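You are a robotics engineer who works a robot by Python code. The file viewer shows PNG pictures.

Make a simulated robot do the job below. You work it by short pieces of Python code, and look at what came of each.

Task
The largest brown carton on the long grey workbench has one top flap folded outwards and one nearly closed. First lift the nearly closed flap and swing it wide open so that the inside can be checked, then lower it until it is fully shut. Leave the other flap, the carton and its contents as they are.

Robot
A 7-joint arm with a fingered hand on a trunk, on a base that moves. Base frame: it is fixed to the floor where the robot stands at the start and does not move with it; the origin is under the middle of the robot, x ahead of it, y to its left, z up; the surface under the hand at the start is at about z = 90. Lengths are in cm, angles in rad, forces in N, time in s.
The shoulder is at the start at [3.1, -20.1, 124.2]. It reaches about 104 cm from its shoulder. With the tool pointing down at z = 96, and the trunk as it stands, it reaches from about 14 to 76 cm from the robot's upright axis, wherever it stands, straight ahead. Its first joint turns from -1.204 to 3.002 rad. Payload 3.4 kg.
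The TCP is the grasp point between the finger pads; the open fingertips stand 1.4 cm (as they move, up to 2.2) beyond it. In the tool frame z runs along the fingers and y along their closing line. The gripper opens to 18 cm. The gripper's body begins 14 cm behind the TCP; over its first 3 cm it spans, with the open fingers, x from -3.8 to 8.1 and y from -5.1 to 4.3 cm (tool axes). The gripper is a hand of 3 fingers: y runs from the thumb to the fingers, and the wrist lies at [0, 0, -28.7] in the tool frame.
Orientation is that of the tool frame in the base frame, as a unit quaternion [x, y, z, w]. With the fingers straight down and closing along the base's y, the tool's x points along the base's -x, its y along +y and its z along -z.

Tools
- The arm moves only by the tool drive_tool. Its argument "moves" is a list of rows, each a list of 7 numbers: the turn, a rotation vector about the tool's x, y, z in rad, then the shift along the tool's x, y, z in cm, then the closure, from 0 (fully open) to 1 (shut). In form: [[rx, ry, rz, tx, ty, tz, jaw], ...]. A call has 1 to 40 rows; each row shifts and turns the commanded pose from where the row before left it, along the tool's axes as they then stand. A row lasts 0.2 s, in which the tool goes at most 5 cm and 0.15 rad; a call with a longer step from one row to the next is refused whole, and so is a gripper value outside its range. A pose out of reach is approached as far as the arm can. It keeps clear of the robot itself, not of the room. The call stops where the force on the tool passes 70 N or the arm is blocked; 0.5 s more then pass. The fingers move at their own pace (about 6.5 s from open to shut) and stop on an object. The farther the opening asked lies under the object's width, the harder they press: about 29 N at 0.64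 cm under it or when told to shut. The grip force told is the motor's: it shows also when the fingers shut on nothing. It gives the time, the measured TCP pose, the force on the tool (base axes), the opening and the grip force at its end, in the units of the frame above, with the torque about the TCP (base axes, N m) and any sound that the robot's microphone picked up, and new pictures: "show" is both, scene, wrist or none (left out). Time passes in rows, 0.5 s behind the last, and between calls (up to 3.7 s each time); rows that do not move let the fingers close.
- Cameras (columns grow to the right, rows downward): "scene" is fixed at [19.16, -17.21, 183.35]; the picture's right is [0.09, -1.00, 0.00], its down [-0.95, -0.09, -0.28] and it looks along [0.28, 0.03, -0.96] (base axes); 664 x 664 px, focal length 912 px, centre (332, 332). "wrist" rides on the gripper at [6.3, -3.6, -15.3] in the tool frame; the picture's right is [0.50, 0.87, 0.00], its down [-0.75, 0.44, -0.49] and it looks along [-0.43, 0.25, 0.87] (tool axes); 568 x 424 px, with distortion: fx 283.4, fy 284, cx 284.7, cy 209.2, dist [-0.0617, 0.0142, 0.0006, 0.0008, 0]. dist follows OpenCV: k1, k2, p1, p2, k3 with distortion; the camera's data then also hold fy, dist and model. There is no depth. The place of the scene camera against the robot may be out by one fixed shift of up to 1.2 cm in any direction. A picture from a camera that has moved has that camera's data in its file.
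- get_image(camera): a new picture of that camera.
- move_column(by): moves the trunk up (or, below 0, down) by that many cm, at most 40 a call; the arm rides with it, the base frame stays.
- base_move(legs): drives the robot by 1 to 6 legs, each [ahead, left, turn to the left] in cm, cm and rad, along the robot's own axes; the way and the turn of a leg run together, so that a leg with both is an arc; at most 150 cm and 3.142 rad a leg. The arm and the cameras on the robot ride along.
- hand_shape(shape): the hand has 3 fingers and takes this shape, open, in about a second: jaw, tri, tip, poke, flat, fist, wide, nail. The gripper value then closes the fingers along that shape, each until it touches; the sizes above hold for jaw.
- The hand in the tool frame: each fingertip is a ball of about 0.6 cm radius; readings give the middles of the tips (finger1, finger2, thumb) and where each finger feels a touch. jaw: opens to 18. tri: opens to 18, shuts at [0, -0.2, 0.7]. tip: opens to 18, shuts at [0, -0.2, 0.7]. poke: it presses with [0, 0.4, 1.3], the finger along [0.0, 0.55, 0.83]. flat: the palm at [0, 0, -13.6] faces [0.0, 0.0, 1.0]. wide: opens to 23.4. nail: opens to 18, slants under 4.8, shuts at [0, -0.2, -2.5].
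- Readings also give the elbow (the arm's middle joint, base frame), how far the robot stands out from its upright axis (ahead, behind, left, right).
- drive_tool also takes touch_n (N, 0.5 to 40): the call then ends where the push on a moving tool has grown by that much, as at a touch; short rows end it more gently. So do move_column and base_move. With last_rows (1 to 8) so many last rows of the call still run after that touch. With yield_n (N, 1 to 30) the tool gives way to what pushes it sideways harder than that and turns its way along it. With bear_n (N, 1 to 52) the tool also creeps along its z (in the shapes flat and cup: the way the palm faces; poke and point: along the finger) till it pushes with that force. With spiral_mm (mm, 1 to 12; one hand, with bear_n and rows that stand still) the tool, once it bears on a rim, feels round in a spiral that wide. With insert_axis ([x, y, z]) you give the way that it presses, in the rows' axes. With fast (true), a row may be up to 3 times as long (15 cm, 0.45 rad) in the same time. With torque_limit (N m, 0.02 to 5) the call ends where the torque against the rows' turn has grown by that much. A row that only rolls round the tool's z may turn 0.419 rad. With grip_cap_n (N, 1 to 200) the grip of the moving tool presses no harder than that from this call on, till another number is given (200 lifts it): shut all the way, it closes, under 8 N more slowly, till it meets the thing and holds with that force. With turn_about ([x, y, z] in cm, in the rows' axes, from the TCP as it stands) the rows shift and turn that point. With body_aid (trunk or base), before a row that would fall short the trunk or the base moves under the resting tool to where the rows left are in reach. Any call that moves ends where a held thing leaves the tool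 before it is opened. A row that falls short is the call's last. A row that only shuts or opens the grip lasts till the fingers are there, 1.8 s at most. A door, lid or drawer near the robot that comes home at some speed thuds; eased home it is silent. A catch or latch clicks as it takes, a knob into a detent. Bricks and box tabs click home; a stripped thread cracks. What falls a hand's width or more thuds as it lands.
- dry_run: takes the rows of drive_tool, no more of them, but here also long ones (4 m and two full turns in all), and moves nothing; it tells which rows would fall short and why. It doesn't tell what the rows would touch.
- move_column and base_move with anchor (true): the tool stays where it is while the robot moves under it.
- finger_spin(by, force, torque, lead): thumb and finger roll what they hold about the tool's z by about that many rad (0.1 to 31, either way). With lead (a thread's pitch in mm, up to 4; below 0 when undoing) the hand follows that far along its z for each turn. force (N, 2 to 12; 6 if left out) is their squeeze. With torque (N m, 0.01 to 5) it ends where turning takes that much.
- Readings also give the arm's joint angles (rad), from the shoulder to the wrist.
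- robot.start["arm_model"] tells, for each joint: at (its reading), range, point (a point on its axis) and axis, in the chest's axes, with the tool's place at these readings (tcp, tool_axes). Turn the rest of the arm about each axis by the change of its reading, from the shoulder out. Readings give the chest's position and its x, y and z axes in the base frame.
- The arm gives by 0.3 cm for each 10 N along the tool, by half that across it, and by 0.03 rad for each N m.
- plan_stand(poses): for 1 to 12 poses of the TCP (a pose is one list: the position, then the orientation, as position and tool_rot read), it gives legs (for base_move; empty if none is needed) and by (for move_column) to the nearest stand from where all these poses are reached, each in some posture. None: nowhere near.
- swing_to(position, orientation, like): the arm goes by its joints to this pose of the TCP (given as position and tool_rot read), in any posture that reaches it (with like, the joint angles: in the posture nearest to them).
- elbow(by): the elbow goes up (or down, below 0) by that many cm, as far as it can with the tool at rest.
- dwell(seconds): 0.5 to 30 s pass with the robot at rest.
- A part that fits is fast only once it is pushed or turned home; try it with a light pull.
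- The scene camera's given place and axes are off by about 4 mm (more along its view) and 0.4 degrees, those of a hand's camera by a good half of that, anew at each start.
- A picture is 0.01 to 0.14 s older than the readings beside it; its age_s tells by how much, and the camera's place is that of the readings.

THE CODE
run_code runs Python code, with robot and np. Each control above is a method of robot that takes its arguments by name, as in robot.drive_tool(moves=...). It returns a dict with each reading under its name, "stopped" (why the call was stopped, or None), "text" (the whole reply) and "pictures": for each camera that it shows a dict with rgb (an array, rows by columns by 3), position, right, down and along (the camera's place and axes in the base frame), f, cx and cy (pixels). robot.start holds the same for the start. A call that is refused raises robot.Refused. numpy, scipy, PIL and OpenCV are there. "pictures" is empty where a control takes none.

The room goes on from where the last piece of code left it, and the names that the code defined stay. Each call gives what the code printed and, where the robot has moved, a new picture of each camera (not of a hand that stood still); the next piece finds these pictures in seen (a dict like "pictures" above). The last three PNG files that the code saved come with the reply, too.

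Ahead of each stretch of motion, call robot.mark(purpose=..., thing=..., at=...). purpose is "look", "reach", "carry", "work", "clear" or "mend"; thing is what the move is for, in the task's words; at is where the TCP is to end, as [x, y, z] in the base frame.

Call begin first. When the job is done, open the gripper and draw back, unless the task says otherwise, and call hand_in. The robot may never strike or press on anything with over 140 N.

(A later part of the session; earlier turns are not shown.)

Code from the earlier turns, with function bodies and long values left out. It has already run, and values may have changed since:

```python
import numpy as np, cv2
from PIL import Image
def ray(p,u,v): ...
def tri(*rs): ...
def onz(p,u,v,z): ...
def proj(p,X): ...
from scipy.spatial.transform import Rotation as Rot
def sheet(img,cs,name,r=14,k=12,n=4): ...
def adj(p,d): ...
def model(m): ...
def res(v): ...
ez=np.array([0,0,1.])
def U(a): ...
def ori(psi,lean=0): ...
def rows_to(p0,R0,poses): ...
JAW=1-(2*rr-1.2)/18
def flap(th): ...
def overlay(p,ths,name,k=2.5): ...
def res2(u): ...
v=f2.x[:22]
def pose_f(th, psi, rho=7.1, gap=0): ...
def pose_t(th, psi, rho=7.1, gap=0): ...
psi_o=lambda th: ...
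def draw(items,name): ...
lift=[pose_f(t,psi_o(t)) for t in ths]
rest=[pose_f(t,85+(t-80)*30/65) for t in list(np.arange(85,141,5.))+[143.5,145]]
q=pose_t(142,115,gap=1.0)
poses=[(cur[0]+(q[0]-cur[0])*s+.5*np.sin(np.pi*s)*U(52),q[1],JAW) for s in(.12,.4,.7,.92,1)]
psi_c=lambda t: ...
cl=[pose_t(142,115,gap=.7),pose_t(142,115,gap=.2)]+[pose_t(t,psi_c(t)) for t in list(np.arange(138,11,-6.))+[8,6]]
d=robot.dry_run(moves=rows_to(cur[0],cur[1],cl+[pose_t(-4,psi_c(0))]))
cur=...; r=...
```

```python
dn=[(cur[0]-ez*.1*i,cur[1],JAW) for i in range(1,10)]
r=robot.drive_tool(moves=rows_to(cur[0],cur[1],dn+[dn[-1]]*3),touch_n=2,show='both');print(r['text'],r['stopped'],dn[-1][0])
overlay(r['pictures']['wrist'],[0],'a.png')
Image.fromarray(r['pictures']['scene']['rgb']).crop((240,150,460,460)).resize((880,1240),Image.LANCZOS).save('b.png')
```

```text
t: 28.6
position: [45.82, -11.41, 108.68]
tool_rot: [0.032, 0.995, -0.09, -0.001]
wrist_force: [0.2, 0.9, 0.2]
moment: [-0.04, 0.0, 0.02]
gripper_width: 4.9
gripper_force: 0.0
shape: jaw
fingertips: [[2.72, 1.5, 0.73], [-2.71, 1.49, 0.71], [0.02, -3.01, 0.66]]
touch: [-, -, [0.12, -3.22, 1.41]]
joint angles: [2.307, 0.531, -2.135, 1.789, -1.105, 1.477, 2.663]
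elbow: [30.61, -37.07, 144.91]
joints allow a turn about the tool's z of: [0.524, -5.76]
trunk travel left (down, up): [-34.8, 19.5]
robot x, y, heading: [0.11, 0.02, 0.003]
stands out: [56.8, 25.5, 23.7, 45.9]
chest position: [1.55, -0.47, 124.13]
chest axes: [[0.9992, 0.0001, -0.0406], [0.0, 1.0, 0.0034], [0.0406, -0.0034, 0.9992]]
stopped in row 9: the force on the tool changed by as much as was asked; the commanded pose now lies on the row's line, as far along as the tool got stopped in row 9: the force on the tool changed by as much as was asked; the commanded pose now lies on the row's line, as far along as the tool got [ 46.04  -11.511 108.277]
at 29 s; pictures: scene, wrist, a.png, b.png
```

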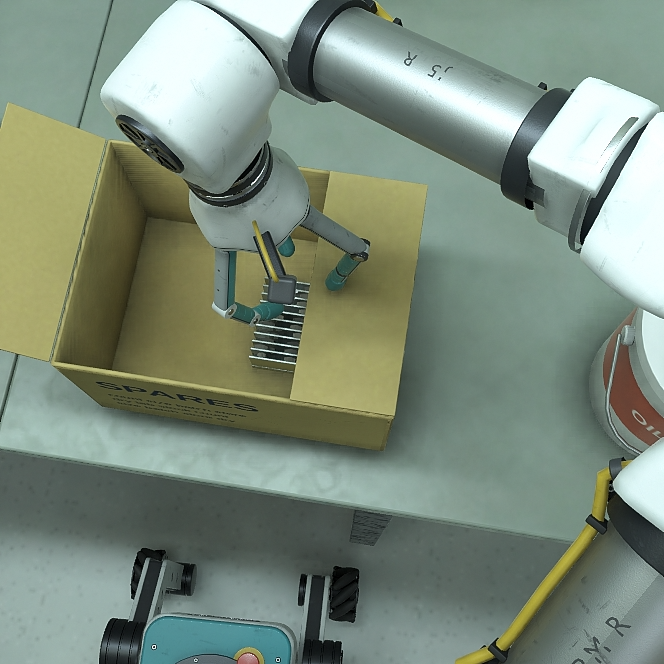

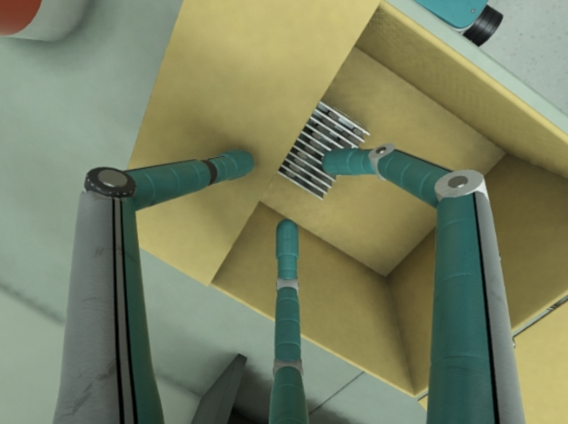

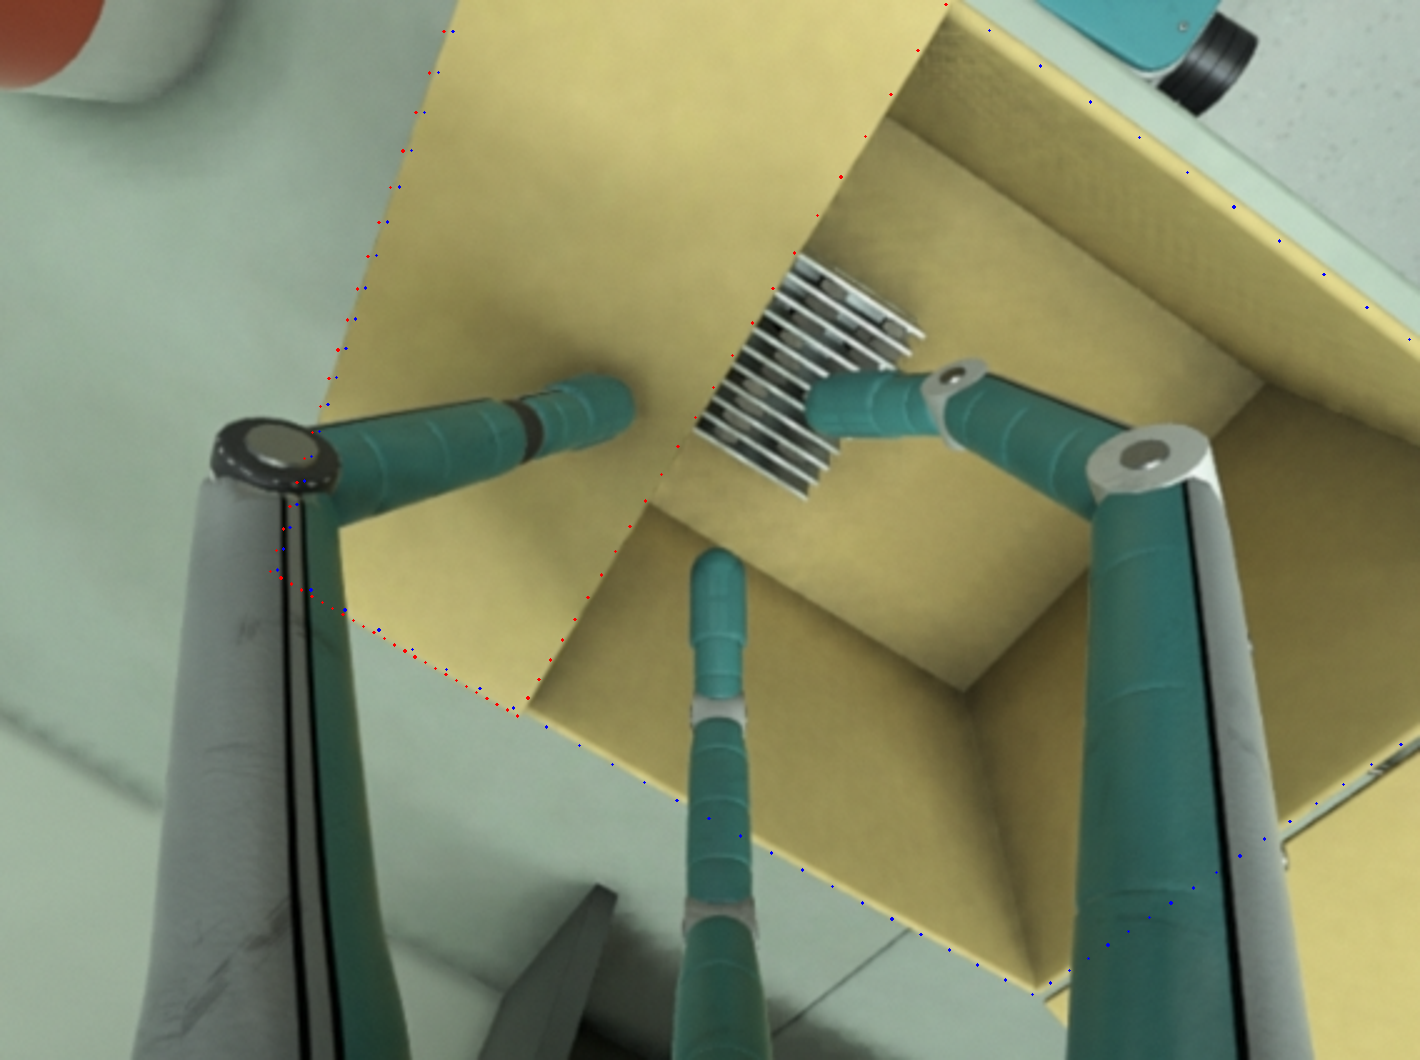

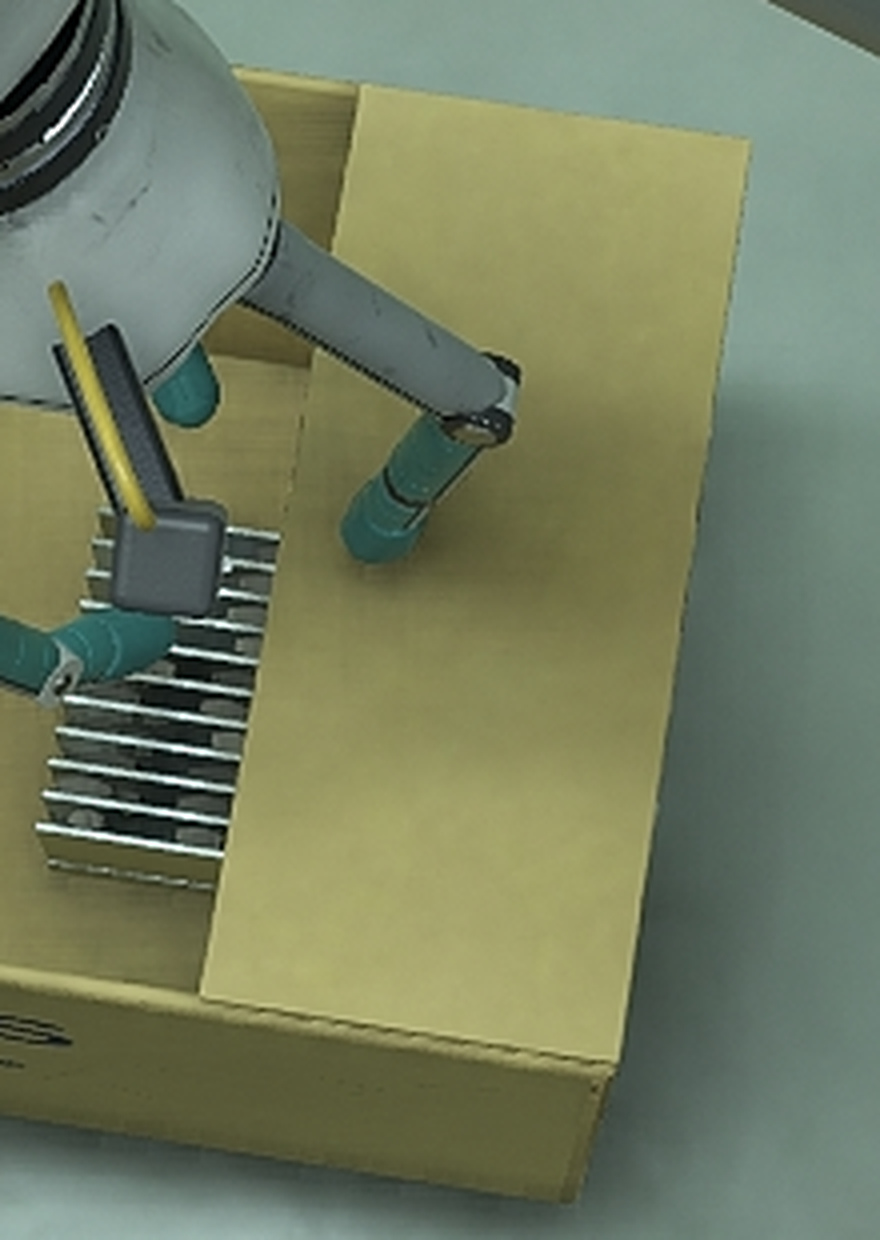

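```python
pc=np.array(r['position']);Rc=Rot.from_quat(r['tool_rot']);N=22
up=[]
for i in range(1,N+1):
    s=np.sin(i/N*np.pi/2)**1.3
    up.append((pc+ez*17*s,Rc,JAW if 17*s<2 else 0))
rows=rows_to(pc,Rc,up+[up[-1]]*2)
d=robot.dry_run(moves=rows);print(d['text'])
if 'every row is in reach' in d['text']:
    robot.mark(purpose='clear',thing='shut flap of the carton',at=up[-1][0].tolist())
    r=robot.drive_tool(moves=rows,show='both');print(r['text'])
    overlay(r['pictures']['wrist'],[0],'a.png');overlay(adj(r['pictures']['scene'],v[10:16]),[0],'b.png',2)
    Image.fromarray(r['pictures']['scene']['rgb']).crop((240,340,440,460)).resize((1200,720),Image.LANCZOS).save('c.png')
```

```text
every row is in reach
fingertips at the last pose, as now bent (base frame): [[43.3, -9.9, 124.7], [48.7, -10.2, 124.7], [45.7, -14.4, 125.6]]
t: 33.5
position: [45.99, -11.47, 125.64]
tool_rot: [0.031, 0.996, -0.089, -0.001]
wrist_force: [0.5, 0.6, -0.2]
mean force: [-0.13, -0.03, -0.04]
moment: [-0.03, 0.04, 0.0]
gripper_width: 18.03
gripper_force: 0.0
shape: jaw
fingertips: [[8.34, 4.82, 0.76], [-8.34, 4.83, 0.75], [-0.03, -9.62, 0.71]]
joint angles: [2.489, 0.496, -2.03, 1.539, -0.939, 1.782, 2.506]
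elbow: [26.61, -35.8, 150.22]
joints allow a turn about the tool's z of: [0.698, -5.585]
trunk travel left (down, up): [-34.8, 19.5]
robot x, y, heading: [0.11, 0.02, 0.003]
stands out: [56.4, 25.5, 23.7, 44.8]
chest position: [1.55, -0.46, 124.11]
chest axes: [[0.9992, 0.0001, -0.0407], [0.0, 1.0, 0.0034], [0.0407, -0.0034, 0.9992]]
at 34 s; pictures: scene, wrist, a.png, b.png, c.png
```

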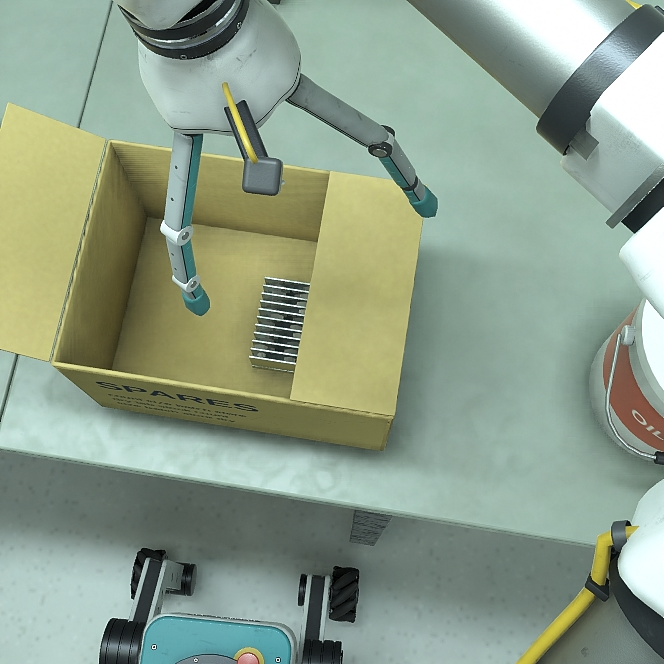

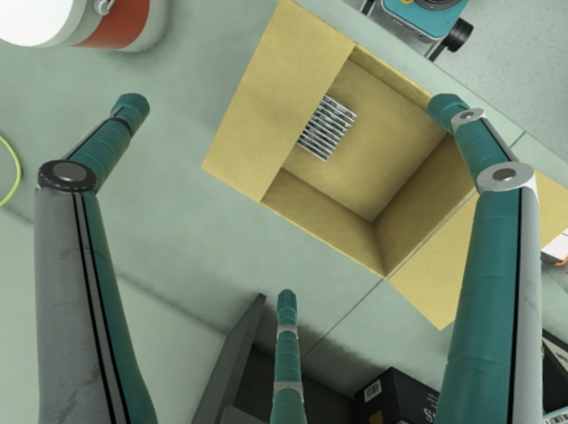

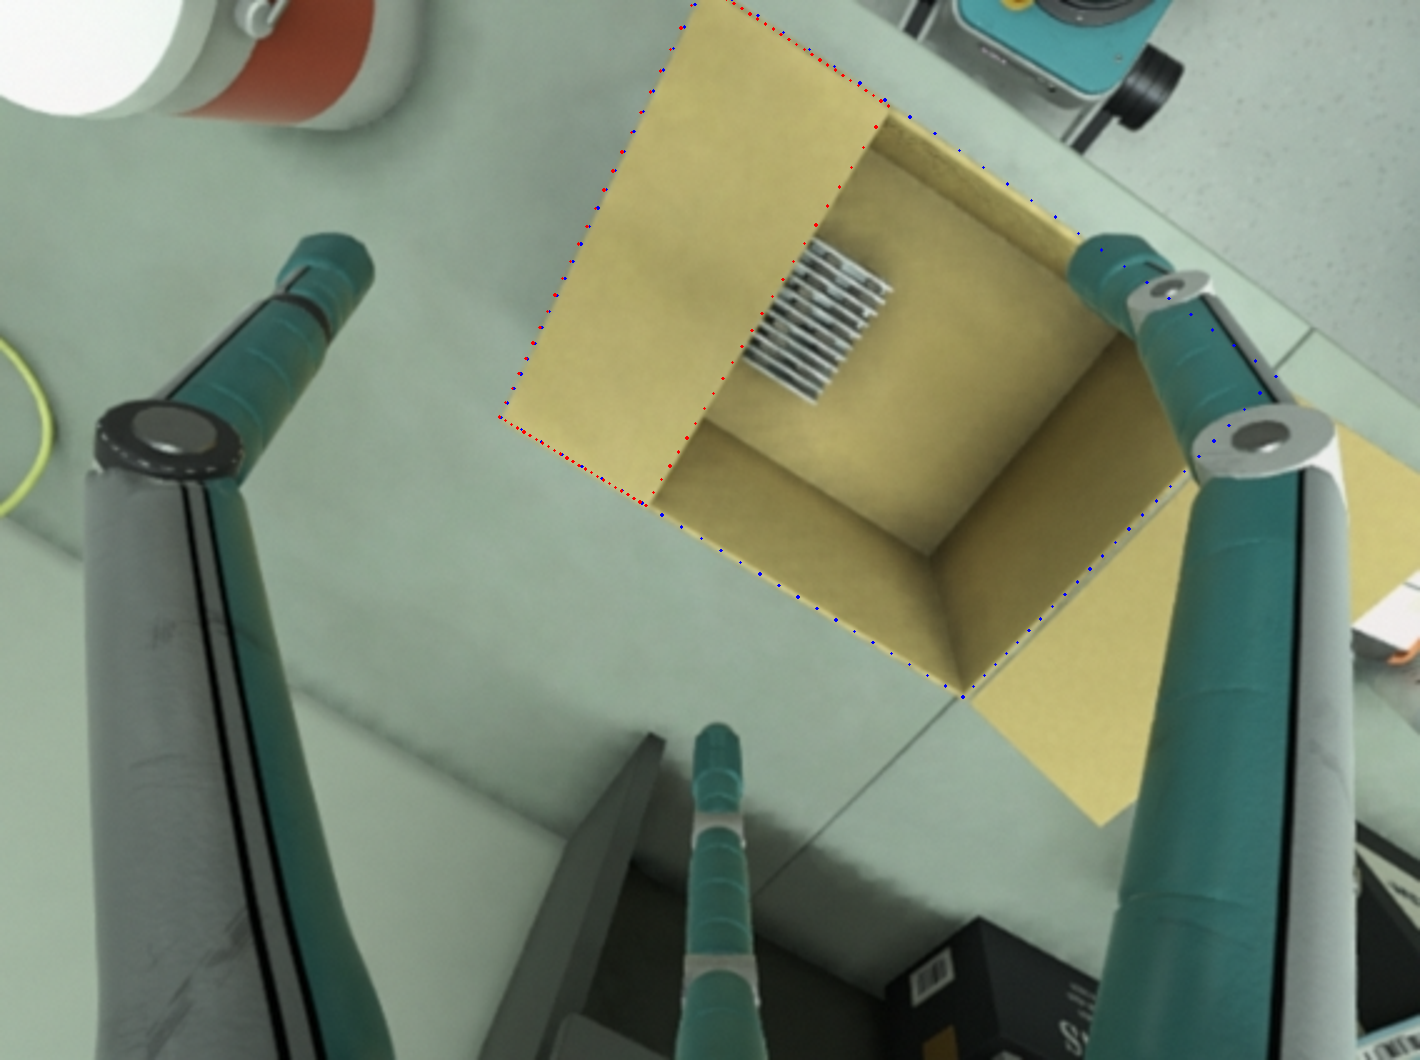

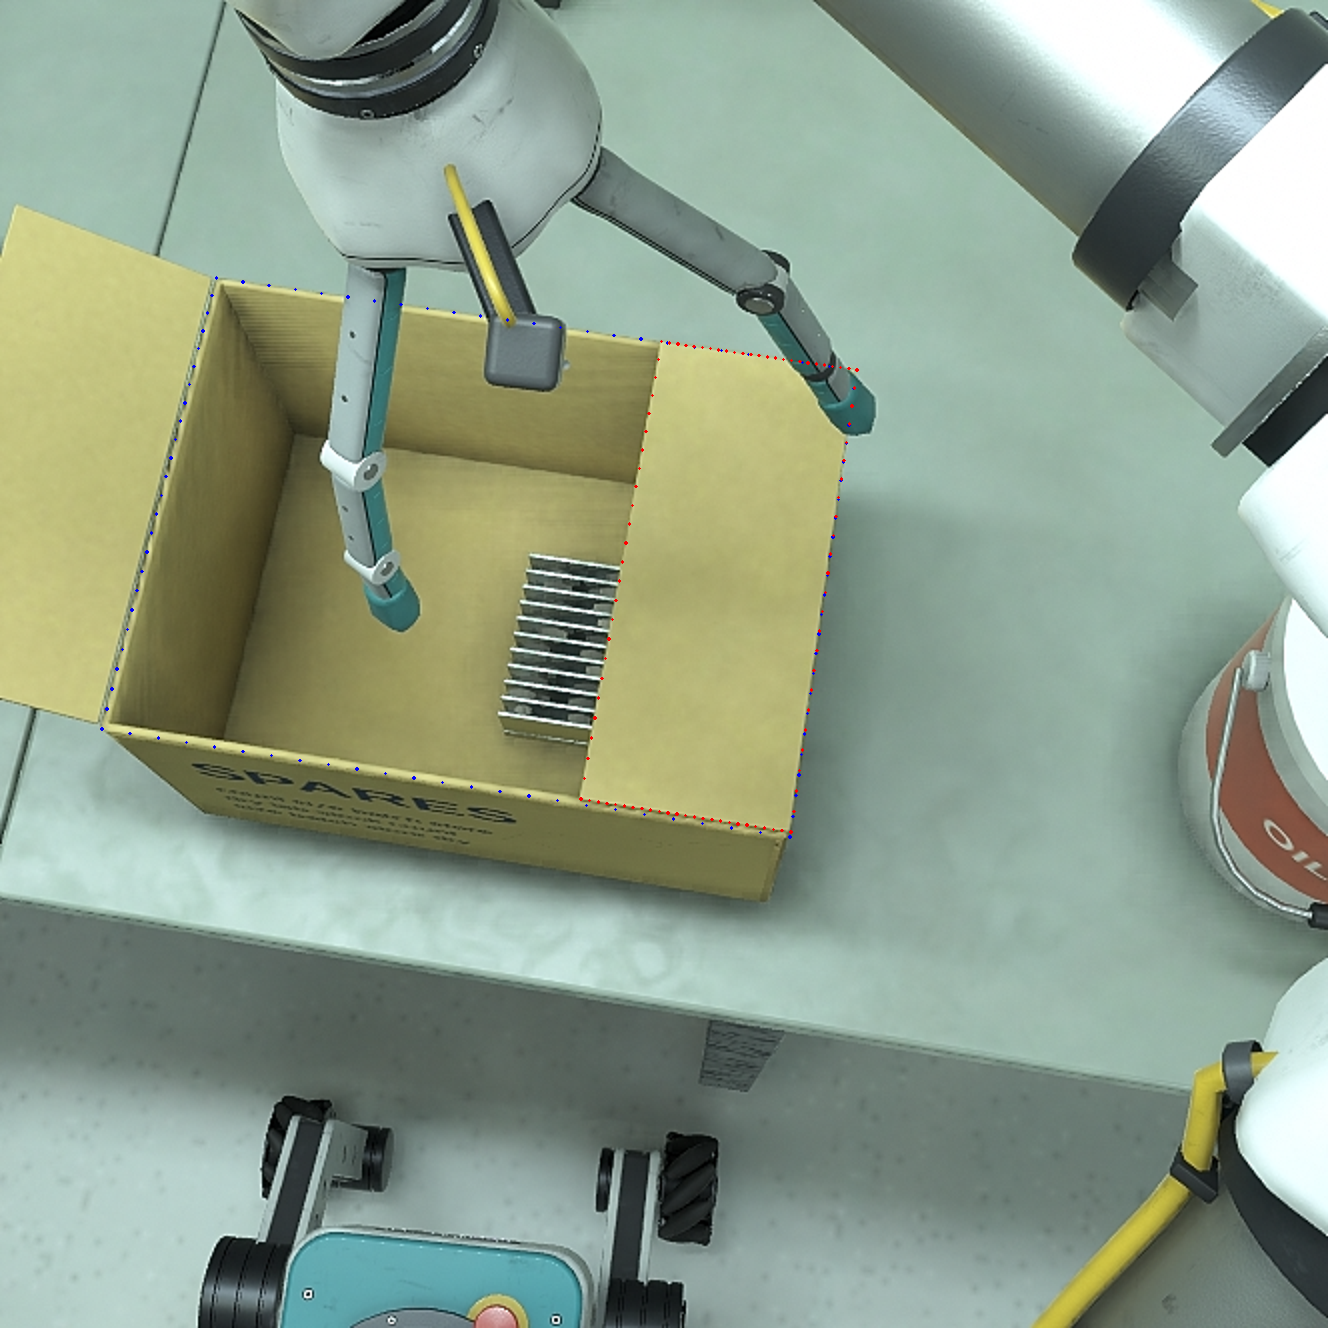

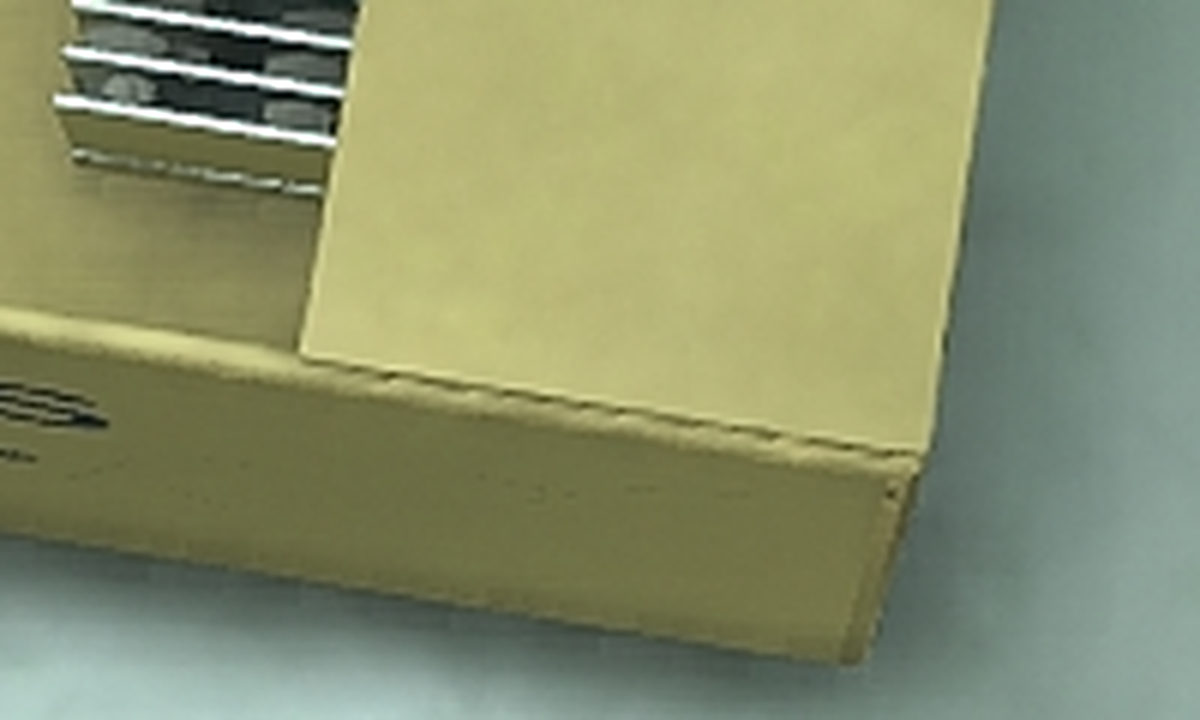

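Request:
hand_in()

```text
Handed in.
```

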